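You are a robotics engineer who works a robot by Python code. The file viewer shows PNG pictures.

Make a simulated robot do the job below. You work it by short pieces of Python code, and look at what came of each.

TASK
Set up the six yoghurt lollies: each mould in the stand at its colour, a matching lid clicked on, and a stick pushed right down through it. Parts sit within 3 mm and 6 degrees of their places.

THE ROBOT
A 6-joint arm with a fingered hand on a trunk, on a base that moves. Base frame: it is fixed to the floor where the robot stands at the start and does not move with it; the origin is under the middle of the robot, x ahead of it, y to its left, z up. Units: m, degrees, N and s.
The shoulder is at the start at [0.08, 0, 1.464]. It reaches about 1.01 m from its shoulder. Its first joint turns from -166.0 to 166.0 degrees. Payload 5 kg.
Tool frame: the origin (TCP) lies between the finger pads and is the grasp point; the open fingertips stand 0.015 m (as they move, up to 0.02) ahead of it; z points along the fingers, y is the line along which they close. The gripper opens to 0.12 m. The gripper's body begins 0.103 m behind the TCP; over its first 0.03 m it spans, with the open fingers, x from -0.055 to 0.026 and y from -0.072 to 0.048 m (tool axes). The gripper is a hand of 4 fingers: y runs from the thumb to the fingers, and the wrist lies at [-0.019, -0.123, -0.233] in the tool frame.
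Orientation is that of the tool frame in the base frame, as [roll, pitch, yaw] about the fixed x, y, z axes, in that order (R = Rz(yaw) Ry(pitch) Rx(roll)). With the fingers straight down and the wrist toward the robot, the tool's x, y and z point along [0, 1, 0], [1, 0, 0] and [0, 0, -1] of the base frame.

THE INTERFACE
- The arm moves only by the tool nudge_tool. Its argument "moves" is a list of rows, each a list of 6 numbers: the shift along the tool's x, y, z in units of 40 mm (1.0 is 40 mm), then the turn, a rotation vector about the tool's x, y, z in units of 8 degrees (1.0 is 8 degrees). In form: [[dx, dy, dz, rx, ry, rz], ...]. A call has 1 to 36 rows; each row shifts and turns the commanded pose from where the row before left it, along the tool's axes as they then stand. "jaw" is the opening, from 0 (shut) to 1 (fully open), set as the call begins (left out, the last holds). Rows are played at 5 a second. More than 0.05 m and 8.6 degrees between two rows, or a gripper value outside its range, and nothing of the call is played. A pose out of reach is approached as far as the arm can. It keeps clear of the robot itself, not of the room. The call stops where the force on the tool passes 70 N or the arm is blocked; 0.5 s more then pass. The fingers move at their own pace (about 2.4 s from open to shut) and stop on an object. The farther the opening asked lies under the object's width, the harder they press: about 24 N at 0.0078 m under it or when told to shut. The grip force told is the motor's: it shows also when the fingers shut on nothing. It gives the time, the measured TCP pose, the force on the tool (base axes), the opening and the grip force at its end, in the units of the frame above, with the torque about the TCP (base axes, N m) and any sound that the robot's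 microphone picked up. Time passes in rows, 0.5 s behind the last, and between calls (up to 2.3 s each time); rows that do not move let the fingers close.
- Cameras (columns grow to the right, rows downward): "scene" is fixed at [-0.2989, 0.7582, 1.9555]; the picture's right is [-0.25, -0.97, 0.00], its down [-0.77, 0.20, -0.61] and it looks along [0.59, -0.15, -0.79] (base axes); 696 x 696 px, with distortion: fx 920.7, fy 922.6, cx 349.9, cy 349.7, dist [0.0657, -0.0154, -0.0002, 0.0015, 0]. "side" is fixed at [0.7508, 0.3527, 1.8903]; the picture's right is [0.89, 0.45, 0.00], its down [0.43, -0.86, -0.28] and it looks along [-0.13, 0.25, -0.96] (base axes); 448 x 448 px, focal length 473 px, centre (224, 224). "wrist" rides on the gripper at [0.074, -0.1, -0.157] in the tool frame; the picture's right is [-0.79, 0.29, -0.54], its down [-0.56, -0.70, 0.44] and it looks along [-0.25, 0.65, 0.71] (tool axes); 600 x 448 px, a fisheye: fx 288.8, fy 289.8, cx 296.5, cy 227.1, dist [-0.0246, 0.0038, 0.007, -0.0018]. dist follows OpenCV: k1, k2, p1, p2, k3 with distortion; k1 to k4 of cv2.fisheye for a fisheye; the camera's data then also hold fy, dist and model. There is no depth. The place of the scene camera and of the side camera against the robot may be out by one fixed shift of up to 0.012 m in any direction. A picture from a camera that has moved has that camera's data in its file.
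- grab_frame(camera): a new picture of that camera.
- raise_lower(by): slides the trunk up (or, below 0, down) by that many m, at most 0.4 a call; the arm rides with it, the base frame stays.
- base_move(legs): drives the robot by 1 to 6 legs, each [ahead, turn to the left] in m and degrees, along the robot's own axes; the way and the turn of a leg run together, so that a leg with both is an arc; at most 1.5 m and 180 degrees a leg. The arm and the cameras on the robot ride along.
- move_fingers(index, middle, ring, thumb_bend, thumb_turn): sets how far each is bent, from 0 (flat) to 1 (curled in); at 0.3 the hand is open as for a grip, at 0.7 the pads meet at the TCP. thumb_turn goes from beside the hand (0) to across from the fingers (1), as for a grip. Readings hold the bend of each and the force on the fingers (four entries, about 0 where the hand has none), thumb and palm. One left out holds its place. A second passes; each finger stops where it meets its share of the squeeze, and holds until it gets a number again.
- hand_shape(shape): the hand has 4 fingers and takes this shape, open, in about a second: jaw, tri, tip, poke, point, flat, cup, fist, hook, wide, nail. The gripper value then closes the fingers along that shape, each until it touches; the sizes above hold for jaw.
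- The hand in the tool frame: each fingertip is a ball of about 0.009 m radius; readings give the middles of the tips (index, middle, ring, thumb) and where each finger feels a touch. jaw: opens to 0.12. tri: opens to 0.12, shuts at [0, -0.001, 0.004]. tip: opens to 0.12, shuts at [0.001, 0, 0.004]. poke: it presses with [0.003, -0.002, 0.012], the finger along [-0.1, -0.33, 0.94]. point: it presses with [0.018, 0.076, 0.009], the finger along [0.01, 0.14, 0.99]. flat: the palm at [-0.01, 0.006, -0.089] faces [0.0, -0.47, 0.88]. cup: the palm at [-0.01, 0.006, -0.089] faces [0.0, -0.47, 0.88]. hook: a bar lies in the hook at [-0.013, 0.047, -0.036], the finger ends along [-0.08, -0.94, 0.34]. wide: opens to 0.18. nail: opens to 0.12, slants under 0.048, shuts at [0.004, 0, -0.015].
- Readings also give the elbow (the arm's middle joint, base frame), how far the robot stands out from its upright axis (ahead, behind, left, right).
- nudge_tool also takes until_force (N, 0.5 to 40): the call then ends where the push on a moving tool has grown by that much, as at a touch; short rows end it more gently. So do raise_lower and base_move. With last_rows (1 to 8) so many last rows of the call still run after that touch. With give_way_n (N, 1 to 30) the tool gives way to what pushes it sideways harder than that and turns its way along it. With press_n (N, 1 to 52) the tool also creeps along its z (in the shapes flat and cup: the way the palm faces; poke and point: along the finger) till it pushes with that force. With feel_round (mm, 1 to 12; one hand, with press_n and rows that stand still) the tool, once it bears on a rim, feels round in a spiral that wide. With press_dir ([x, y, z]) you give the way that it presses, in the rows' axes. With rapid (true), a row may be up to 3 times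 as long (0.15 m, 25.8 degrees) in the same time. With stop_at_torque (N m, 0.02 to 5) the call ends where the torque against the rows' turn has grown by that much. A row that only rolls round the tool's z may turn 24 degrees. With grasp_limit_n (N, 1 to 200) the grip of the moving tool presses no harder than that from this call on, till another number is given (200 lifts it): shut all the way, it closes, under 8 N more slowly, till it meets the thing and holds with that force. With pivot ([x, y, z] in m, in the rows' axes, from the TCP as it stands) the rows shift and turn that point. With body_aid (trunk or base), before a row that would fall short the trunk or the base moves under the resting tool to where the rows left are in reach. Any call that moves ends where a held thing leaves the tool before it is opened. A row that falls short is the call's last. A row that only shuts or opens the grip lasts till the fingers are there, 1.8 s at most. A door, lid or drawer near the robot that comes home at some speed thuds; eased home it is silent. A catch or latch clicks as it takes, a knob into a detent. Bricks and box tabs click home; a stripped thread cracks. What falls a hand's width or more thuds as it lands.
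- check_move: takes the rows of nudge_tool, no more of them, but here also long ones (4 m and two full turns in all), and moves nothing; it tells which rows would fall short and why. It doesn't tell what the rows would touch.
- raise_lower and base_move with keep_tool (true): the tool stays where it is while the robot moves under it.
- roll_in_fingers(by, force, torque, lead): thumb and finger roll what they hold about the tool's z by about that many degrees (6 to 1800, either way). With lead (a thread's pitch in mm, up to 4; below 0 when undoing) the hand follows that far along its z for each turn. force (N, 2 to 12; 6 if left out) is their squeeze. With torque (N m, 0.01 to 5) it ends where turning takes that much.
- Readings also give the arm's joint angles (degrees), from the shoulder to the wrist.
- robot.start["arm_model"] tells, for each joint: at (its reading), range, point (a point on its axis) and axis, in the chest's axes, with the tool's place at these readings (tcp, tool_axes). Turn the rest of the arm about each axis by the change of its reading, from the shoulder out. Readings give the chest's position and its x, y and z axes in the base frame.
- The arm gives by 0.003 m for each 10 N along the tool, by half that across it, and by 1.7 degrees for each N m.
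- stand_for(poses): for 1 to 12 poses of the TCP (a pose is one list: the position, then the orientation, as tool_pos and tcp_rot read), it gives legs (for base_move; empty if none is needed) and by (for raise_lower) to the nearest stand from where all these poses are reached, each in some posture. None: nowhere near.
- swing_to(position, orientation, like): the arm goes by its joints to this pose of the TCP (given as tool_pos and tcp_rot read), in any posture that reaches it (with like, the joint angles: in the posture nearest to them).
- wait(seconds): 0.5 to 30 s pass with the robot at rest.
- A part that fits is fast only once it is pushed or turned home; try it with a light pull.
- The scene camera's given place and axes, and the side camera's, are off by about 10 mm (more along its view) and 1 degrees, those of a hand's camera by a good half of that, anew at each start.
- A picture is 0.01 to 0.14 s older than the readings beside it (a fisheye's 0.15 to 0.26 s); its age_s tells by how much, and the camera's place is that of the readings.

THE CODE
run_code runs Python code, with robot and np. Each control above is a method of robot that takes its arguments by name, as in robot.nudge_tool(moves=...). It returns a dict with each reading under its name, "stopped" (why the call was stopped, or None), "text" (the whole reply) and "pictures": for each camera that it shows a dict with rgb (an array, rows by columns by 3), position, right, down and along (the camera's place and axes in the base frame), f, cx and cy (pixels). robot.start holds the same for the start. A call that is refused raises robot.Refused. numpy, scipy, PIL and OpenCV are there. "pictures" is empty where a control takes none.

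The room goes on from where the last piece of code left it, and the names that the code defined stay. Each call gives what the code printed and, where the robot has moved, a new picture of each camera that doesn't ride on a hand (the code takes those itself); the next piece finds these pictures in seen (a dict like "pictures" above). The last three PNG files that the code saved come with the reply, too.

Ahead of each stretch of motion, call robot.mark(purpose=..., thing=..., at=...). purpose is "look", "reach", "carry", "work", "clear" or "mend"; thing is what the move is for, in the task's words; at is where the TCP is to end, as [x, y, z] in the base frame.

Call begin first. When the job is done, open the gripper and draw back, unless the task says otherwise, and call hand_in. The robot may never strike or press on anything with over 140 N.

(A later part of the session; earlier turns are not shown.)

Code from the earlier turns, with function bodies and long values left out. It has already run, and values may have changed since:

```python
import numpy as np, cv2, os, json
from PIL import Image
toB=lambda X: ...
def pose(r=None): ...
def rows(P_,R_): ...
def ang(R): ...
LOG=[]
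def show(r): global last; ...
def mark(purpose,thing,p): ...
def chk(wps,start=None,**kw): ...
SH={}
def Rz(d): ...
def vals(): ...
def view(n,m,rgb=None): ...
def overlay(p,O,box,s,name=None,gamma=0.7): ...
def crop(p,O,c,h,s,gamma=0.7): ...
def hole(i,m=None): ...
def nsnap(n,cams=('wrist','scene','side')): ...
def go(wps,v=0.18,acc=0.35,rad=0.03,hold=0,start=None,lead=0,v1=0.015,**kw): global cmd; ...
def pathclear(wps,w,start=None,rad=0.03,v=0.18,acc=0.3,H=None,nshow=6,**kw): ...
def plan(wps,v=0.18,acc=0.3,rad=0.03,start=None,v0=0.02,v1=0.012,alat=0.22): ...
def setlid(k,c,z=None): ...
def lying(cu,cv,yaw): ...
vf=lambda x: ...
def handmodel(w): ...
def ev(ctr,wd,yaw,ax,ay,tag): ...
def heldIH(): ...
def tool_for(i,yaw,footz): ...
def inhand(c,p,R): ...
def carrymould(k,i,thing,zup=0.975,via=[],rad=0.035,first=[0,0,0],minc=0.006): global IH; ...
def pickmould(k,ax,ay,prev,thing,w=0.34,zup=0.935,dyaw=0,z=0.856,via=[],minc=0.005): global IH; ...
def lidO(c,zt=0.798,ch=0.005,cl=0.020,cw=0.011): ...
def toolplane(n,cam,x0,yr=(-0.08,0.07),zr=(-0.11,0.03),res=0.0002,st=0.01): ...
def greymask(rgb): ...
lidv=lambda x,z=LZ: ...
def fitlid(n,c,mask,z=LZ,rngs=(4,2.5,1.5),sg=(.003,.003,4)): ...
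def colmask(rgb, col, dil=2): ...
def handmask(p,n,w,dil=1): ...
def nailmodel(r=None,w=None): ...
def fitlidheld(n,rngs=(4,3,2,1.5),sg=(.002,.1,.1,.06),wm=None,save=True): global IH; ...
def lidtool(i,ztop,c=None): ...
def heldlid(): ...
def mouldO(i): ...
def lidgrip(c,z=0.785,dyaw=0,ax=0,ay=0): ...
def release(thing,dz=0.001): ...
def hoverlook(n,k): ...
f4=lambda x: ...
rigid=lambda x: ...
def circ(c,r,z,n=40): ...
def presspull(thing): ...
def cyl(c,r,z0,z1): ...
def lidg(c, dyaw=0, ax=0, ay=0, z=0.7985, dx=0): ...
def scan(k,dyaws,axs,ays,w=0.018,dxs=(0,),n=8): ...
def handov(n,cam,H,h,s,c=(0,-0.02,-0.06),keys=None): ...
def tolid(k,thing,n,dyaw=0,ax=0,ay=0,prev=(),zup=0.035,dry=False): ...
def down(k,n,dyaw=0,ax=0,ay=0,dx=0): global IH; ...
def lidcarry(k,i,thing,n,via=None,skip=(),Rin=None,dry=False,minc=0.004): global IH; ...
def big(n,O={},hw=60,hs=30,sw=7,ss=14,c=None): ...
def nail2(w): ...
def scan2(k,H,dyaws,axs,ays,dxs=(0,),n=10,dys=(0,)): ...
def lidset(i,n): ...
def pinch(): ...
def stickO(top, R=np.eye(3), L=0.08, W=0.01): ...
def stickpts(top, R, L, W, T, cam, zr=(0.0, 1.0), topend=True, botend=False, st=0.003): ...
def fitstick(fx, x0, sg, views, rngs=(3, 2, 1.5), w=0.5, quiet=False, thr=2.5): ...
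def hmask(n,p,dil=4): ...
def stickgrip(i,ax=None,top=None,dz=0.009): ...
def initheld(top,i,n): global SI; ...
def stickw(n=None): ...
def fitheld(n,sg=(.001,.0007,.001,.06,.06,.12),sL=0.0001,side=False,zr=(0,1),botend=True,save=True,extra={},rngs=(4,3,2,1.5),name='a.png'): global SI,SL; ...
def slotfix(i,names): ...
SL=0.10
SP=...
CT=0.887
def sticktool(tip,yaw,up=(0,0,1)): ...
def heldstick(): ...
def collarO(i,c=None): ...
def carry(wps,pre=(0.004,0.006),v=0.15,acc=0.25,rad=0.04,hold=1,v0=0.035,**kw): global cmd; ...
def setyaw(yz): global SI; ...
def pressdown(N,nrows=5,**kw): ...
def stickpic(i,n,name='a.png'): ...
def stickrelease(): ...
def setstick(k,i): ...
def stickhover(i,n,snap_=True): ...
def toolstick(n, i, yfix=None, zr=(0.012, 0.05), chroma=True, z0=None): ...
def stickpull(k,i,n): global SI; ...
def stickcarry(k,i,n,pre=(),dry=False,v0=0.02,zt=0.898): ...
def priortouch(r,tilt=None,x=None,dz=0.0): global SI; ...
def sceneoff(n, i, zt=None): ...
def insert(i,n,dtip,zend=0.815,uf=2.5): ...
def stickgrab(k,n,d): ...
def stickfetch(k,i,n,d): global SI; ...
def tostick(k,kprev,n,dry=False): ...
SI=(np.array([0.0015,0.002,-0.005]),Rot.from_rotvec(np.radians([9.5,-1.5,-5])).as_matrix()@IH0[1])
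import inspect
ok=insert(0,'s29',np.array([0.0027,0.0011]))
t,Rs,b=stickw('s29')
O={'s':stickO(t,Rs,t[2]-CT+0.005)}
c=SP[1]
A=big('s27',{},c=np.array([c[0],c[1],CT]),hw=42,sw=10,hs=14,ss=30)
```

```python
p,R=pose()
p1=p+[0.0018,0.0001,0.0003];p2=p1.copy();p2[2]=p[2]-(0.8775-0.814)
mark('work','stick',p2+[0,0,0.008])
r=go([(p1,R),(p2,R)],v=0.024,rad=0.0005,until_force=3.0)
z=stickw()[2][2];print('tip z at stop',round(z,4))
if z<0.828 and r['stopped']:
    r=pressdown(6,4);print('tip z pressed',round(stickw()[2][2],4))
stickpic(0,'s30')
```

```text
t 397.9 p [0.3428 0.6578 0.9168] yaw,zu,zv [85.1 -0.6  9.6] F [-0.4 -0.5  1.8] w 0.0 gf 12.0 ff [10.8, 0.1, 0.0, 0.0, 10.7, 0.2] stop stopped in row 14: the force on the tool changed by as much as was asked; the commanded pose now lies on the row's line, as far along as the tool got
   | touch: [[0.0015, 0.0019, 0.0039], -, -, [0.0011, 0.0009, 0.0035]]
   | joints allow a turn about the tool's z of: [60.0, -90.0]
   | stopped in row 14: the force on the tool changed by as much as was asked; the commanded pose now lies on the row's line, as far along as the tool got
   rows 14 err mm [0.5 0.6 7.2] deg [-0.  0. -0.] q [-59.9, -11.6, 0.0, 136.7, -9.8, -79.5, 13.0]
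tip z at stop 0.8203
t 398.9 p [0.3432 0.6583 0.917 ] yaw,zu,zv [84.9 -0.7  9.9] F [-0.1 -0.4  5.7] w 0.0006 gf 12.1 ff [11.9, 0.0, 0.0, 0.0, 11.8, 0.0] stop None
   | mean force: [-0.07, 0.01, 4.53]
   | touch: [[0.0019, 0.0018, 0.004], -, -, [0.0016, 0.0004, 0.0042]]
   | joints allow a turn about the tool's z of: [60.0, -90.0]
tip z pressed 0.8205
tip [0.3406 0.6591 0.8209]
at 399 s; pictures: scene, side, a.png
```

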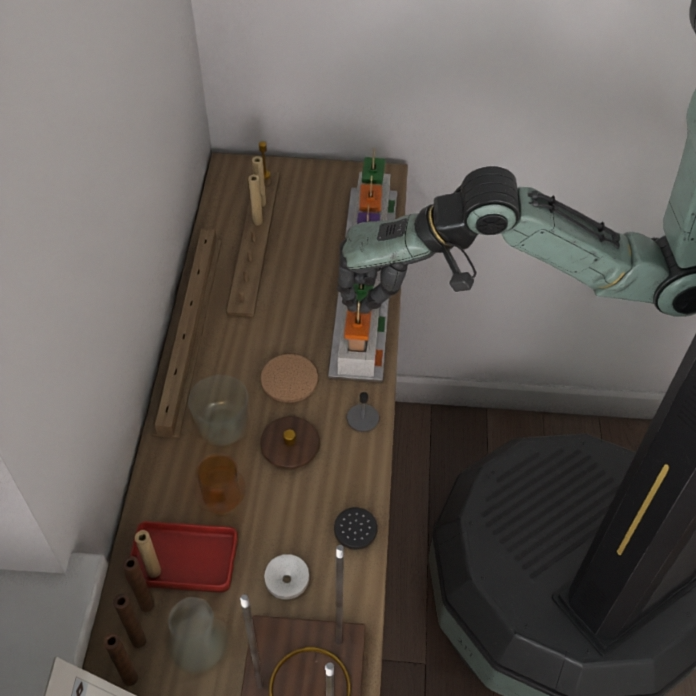

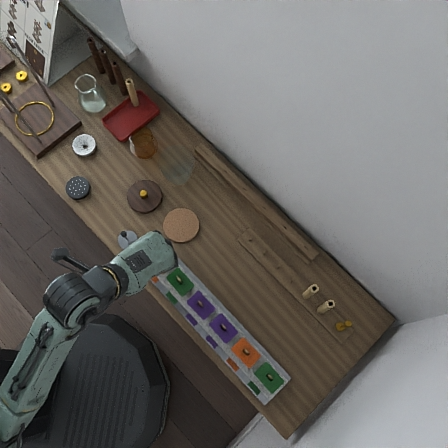

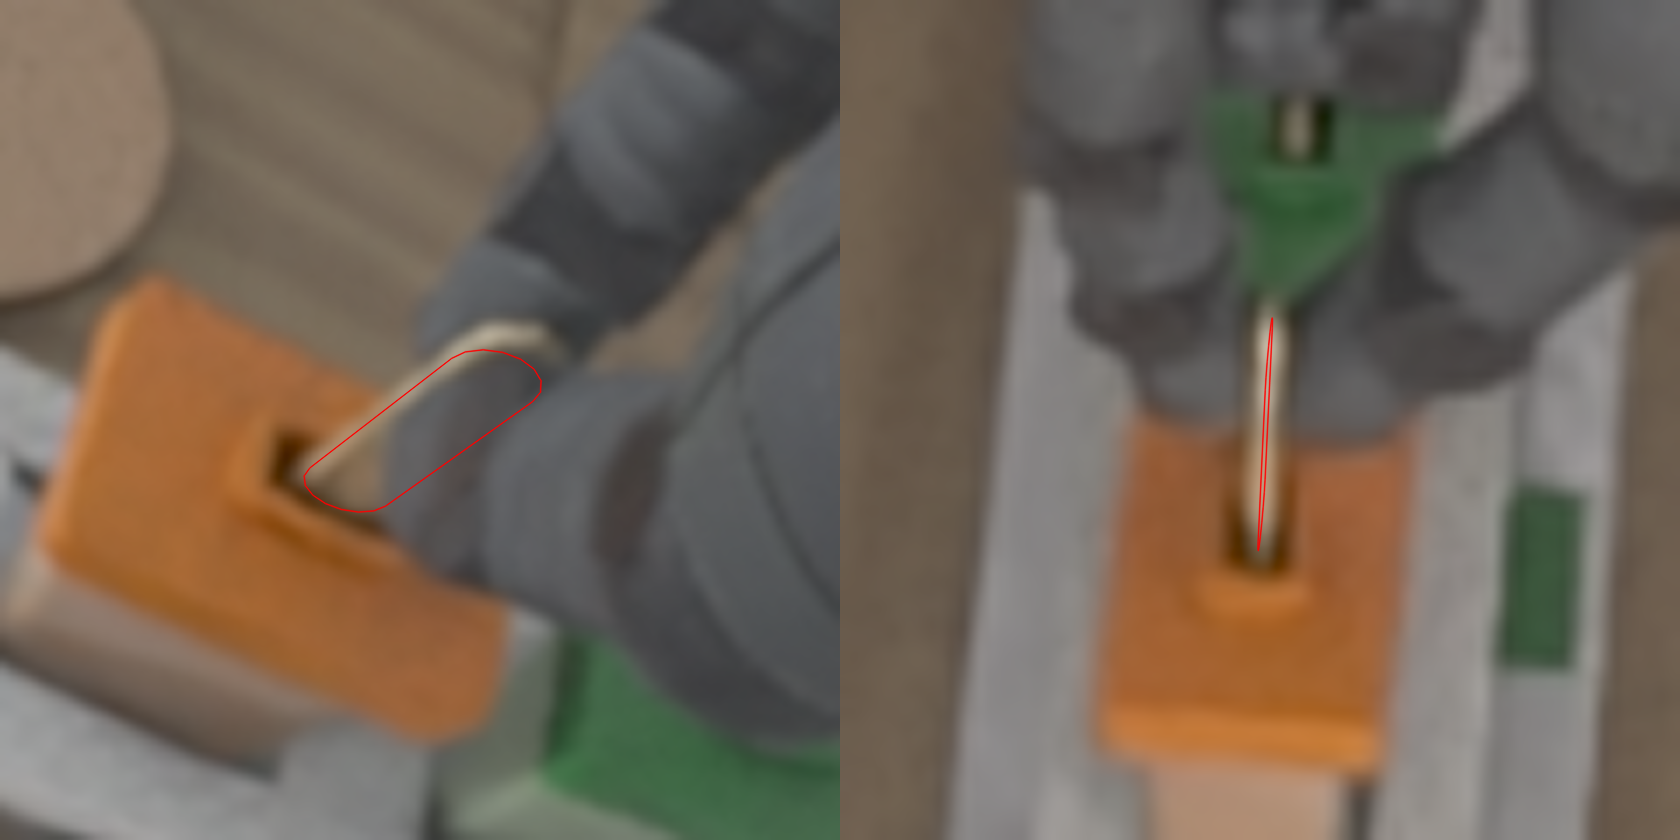

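```python
setstick(1,0)
p,R=pose();print(p)
cand=[[0.24,0.70,1.03],[0.22,0.68,1.02],[0.20,0.66,1.0]]
for e in cand:
    wps=[(p+[0,0,0.05],R),(np.array(e),R)]
    chk(wps,rad=0.015)
    pathclear(wps,0.012,rad=0.015)
print(toB(np.array([-0.2989,0.7582,1.9555])),toB(np.array([0.7508,0.3527,1.8903])))
```

```text
[0.34320776 0.65827415 0.917     ]
9 every row is in reach
fingertips at the last pose, as now bent (base frame): [[0.463, 0.587, 1.023], [0.469, 0.559, 1.094], [0.487, 0.547, 1.102], [0.46, 0.572, 1.022]]
rows 9 path clearance: itip/stick1 5 ttip/lO1 13 ttip/mO1 20 ttip/lG1 64 thumb/table 169 index/backwall 229
10 every row is in reach
fingertips at the last pose, as now bent (base frame): [[0.438, 0.574, 1.013], [0.443, 0.547, 1.084], [0.461, 0.535, 1.092], [0.434, 0.559, 1.012]]
rows 10 path clearance: itip/stick1 5 ttip/lO1 13 ttip/mO1 20 ttip/lG1 63 thumb/table 170 index/backwall 249
10 every row is in reach
fingertips at the last pose, as now bent (base frame): [[0.412, 0.562, 0.993], [0.418, 0.534, 1.064], [0.436, 0.522, 1.072], [0.409, 0.547, 0.992]]
rows 10 path clearance: itip/stick1 5 ttip/lO1 13 ttip/mO1 20 ttip/lG1 64 thumb/table 167 index/backwall 269
[-0.53806035  0.61212703  1.9555    ] [0.58694042 0.58617308 1.8903    ]
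at 399 s; pictures: scene, side
```

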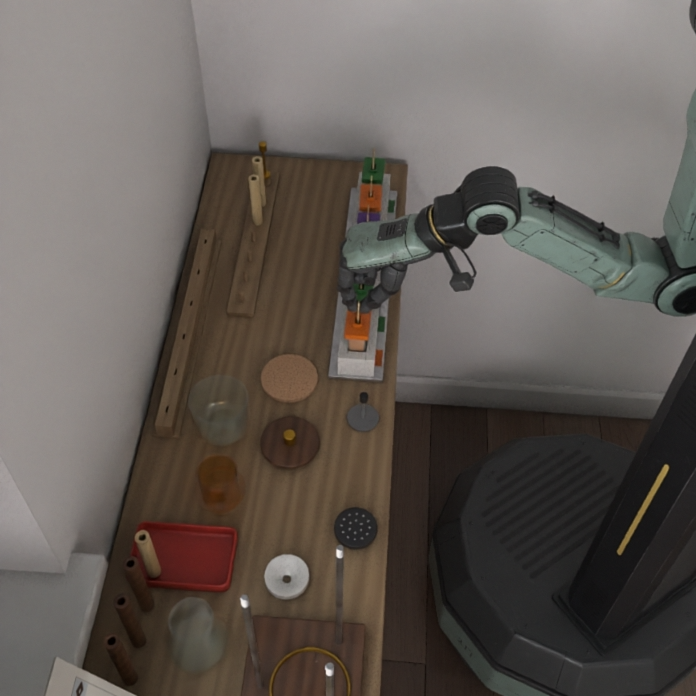

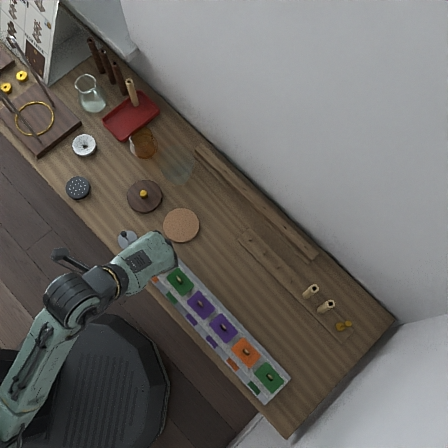

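```python
p,R=pose()
Re=Rz(28)@R
e=np.array([0.15,0.555,1.0])
wps=[(p+[0,0,0.06],R),(e,Re)]
chk(wps,rad=0.02)
d1=pathclear(wps,0.012,rad=0.02);d2=pathclear(wps,0.12,rad=0.02,start=(p+[0,0,0.03],R))
P_,R_=plan(wps,rad=0.02);txt=robot.check_move(moves=rows(P_,R_))['text']
if 'every row is in reach' in txt and d1>0.003 and d2>0.003:
    stickrelease()
    mark('clear','yoghurt lollies',e)
    p,R=pose()
    go([(p+[0,0,0.06],R),(e,Re)],v=0.16,rad=0.02,jaw=1.0)
    nsnap('fin')
```

```text
13 would fall short: row 8, 9 (row 8: joint 3 at its end (1 is at the shoulder); short by 0.007 m and 1.0 degrees; the last pose is in reach with the trunk moved by 0.05 m; with body_aid the robot looks for a place from which the rows are in reach)
fingertips at the last pose, as now bent (base frame): [[0.326, 0.479, 0.993], [0.344, 0.457, 1.064], [0.365, 0.455, 1.072], [0.33, 0.464, 0.993]]
rows 13 path clearance: itip/stick1 5 ttip/lO1 13 ttip/mO1 20 ttip/lG1 64 thumb/table 170
rows 12 path clearance: ttip/lO1 60 thumb/stick1 68 ttip/lG1 73 thumb/table 152 index/backwall 236
at 399 s; pictures: scene, side
```

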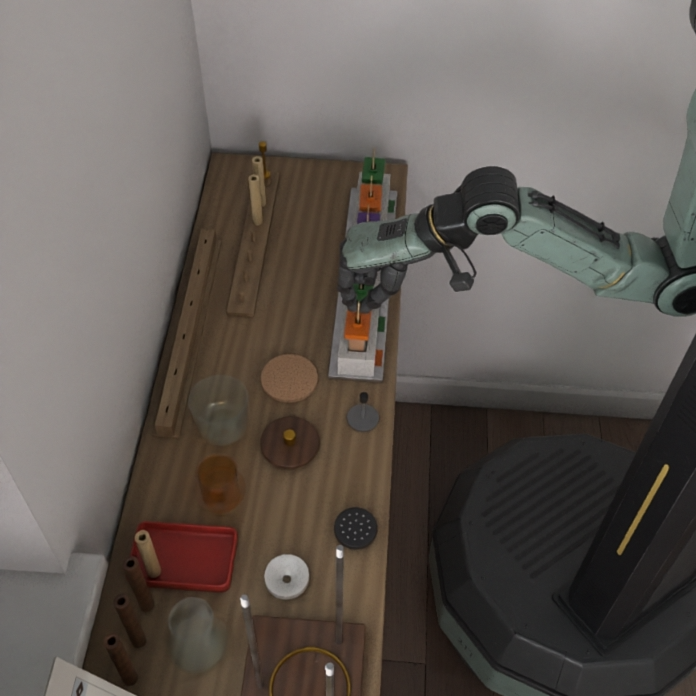

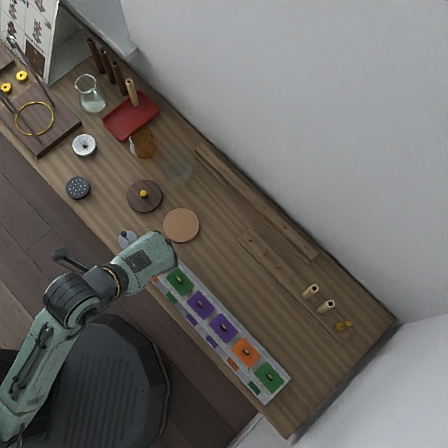

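```python
p,R=pose()
Re=Rz(30)@R
e=np.array([0.11,0.565,0.99])
mk=lambda p,R:[(p+[0,0,0.06],R),(np.array([0.225,0.635,0.985]),Rz(15)@R),(e,Re)]
wps=mk(p,R)
P_,R_=plan(wps,v=0.16,rad=0.025);txt=robot.check_move(moves=rows(P_,R_))['text'];print(txt)
d1=pathclear(wps,0.012,rad=0.025);d2=pathclear(wps,0.12,rad=0.025,start=(p+[0,0,0.03],R))
if 'every row is in reach' in txt and d1>0.003 and d2>0.003:
    stickrelease()
    mark('clear','yoghurt lollies',e)
    p,R=pose()
    go(mk(p,R),v=0.16,rad=0.025,jaw=1.0)
    nsnap('fin')
```

```text
every row is in reach
fingertips at the last pose, as now bent (base frame): [[0.291, 0.502, 0.983], [0.31, 0.481, 1.054], [0.331, 0.479, 1.062], [0.296, 0.487, 0.982]]
rows 13 path clearance: itip/stick1 5 ttip/lO1 13 ttip/mO1 20 ttip/lG1 65 thumb/table 167 index/backwall 284
rows 12 path clearance: ttip/lO1 60 thumb/stick1 68 ttip/lG1 73 thumb/table 152 index/backwall 235
t 401.2 p [0.3432 0.6582 0.9173] yaw,zu,zv [84.9 -0.7  9.6] F [ 0.3  0.9 -0.7] w 0.0129 gf 0.1 ff [0.1, 0.0, 0.0, 0.0, 0.1, 0.0] stop None
   | mean force: [-0.17, 0.05, 0.24]
   | joints allow a turn about the tool's z of: [60.0, -90.0]
t 404.3 p [0.1107 0.5647 0.9861] yaw,zu,zv [115.2  -4.8   8.4] F [-0.2  0.5 -0.9] w 0.1126 gf 0.0 ff [0.0, 0.0, 0.0, 0.0, 0.0, 0.1] stop None
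   | joints allow a turn about the tool's z of: [40.0, -80.0]
   rows 13 err mm [ 0.7 -0.3 -3.9] deg [ 0.1  -0.67 -0.22] q [-97.2, -2.6, 0.0, 142.0, -15.2, -94.5, 14.6]
at 408 s; pictures: scene, side
```

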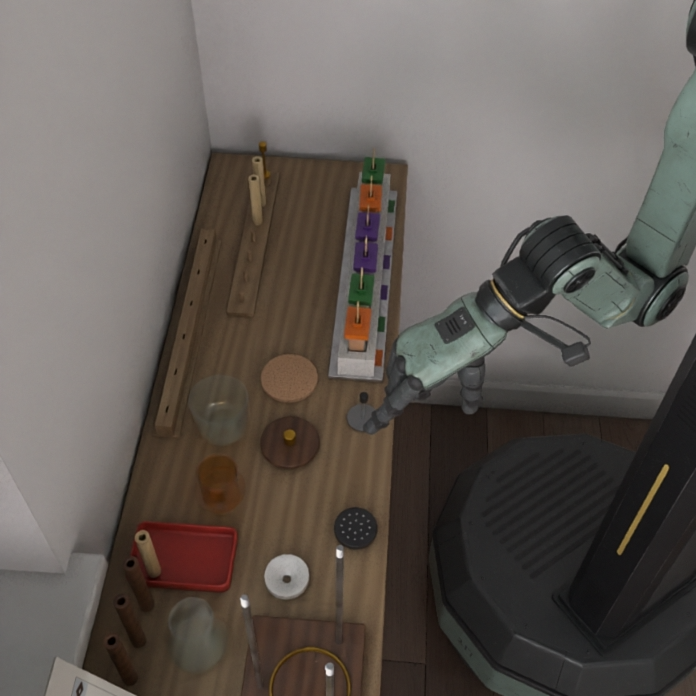

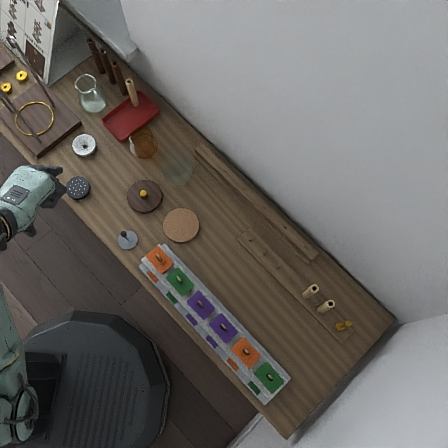

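```python
m=vals();O={}
for i in range(6):
    c=SP[i]
    O['s%d'%i]=stickO(np.array([c[0],c[1],0.923]),Rz(c[2]),0.923-CT+0.003)
    O['top_l%d'%i]=collarO(i)['top_l']
vs=view('scene',m,SH['fin']['scene']['rgb']);vd=view('side',m,SH['fin']['side']['rgb'])
A=overlay(vs,{},(322,145,412,265),7,None,0.7);B=overlay(vs,O,(322,145,412,265),7,None,0.7)
C=overlay(vs,{},(322,262,412,382),7,None,0.7)
Image.fromarray(np.hstack([A,B])).save('a.png')
D=overlay(vs,O,(322,262,412,382),7,None,0.7)
Image.fromarray(np.hstack([C,D])).save('b.png')
E=overlay(vd,{},(130,235,300,410),5,None,0.8);F=overlay(vd,O,(130,235,300,410),5,None,0.8)
Image.fromarray(np.hstack([E,F])).save('c.png')
for i in range(6): print(i,np.round(hole(i),4),SP[i])
```

```text
0 [0.3391 0.6568 0.8388] [0.3405, 0.6589, 0]
1 [0.407  0.657  0.8388] [0.4072, 0.6588, 0]
2 [0.4749 0.6572 0.8388] [0.4755, 0.657, -1]
3 [0.5428 0.6573 0.8388] [0.5425, 0.6592, 0]
4 [0.6107 0.6575 0.8388] [0.6112, 0.6588, 0]
5 [0.6786 0.6576 0.8388] [0.6785, 0.6595, -0.5]
at 408 s; pictures: a.png, b.png, c.png
```

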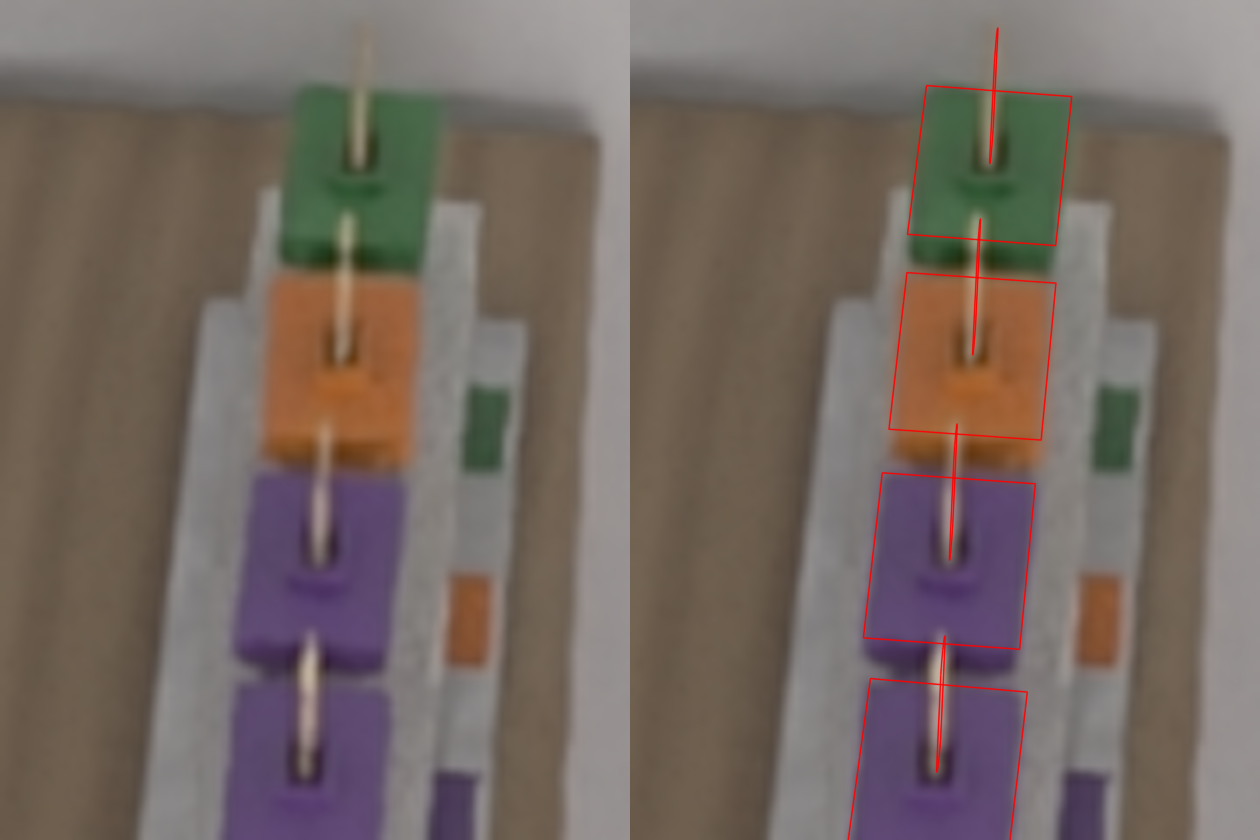

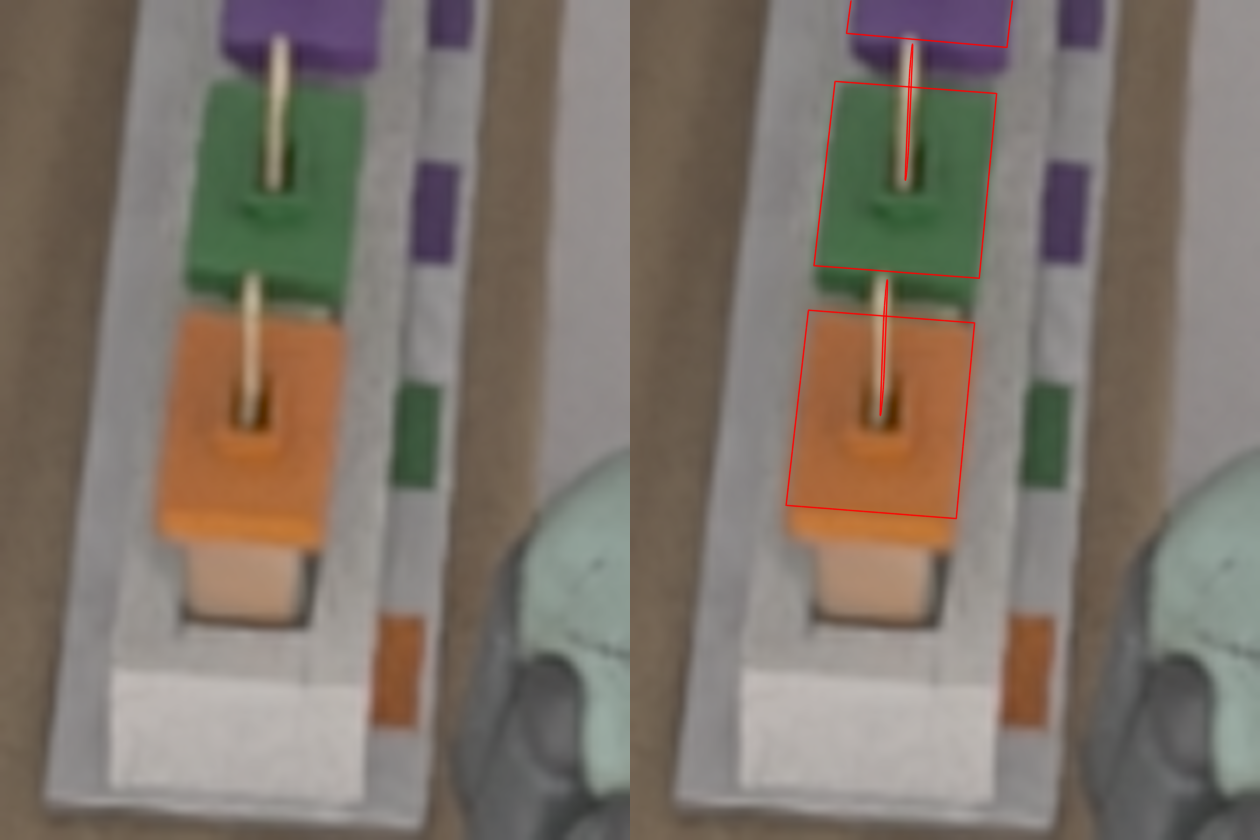

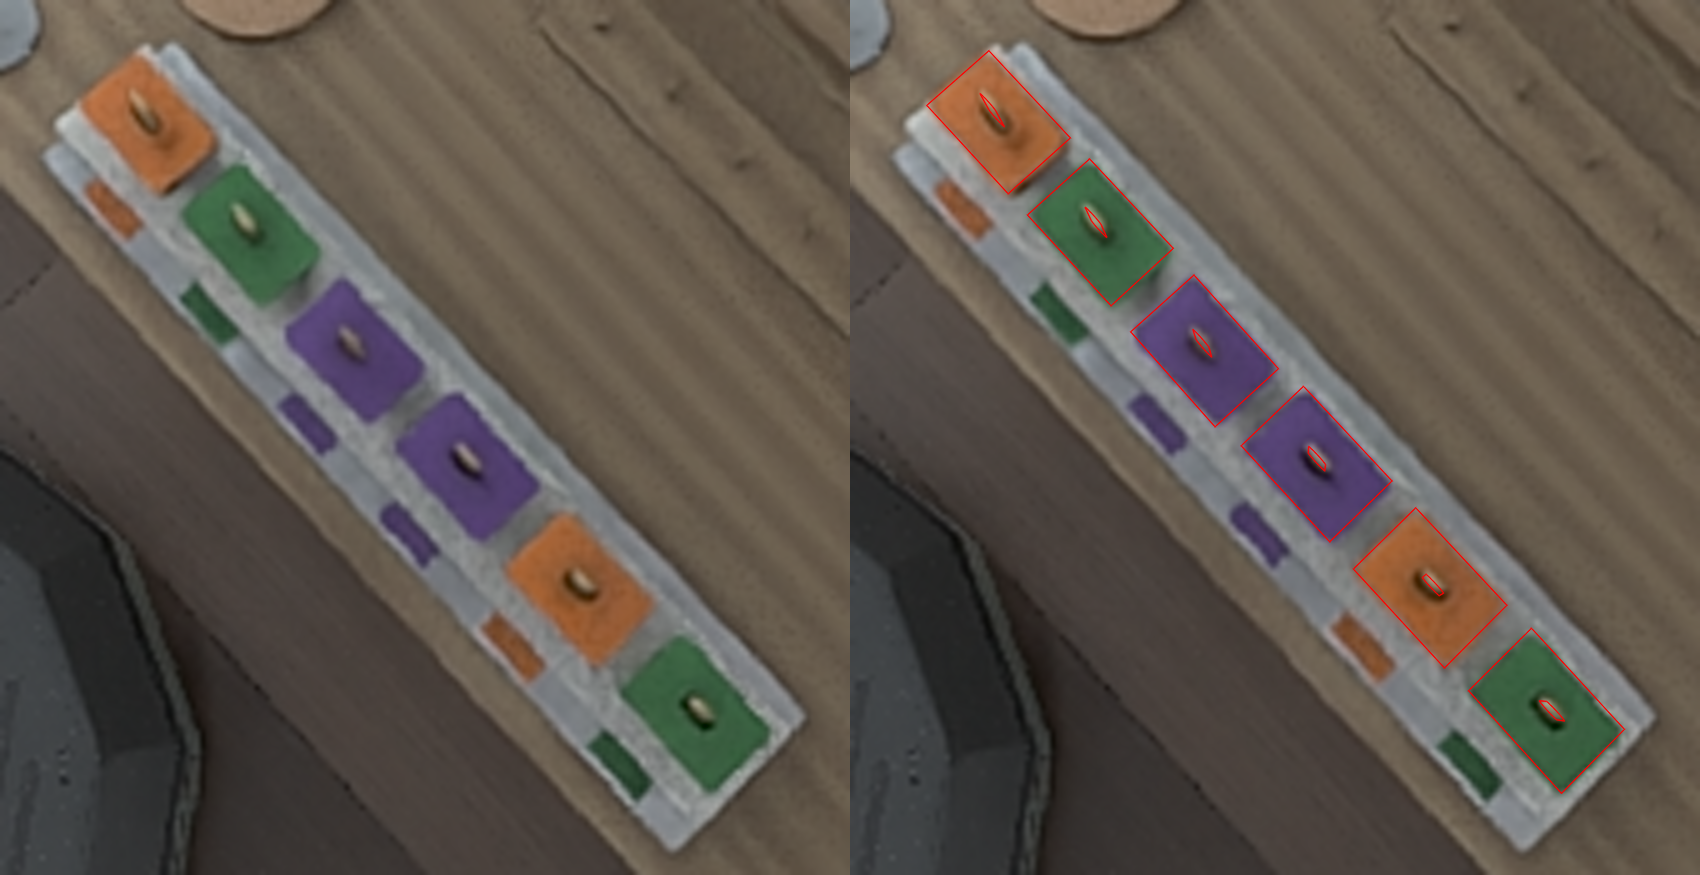

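```python
s0=robot.start['pictures']
a=np.hstack([s0['scene']['rgb'][130:696,80:420],SH['fin']['scene']['rgb'][130:696,80:420].astype(np.uint8)])
Image.fromarray(a.astype(np.uint8)).resize((1020,849),Image.LANCZOS).save('a.png')
b=np.hstack([s0['side']['rgb'],SH['fin']['side']['rgb'].astype(np.uint8)])
Image.fromarray(b.astype(np.uint8)).resize((1792,896),Image.LANCZOS).save('b.png')
Image.fromarray(SH['fin']['wrist']['rgb'].astype(np.uint8)).resize((1200,896),Image.LANCZOS).save('c.png')
```

```text
at 408 s; pictures: a.png, b.png, c.png
```

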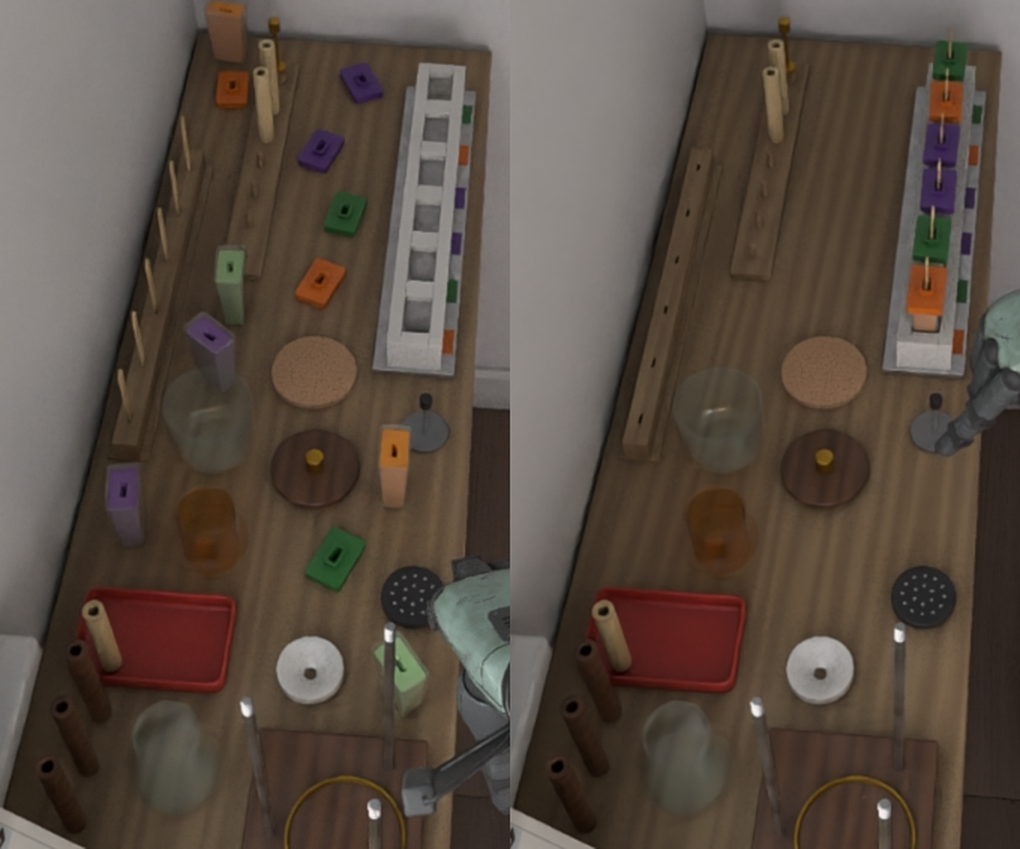

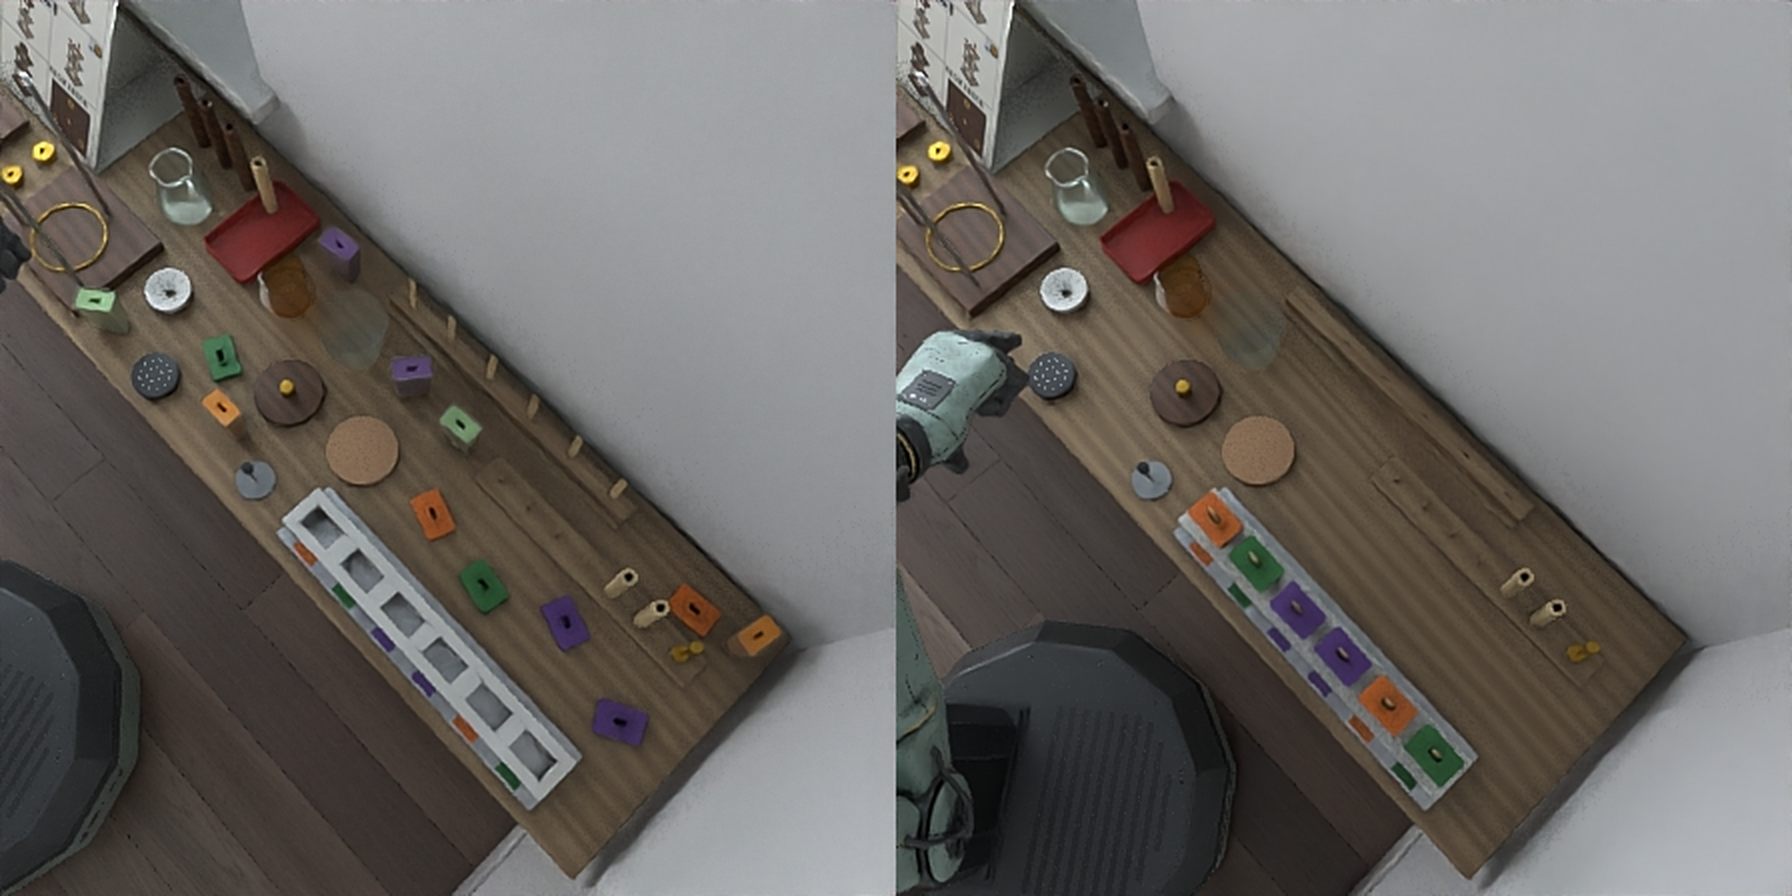

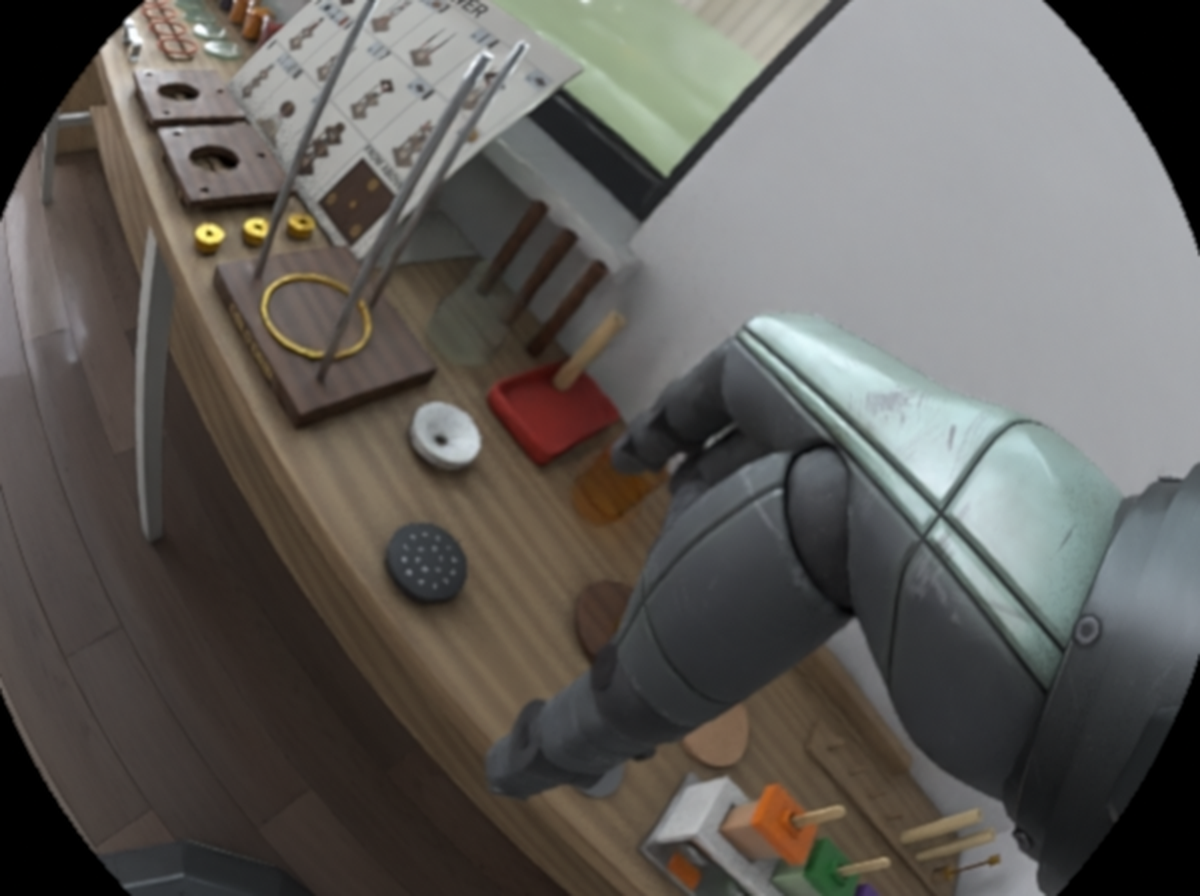

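Request:
hand_in()

```text
Handed in.
```

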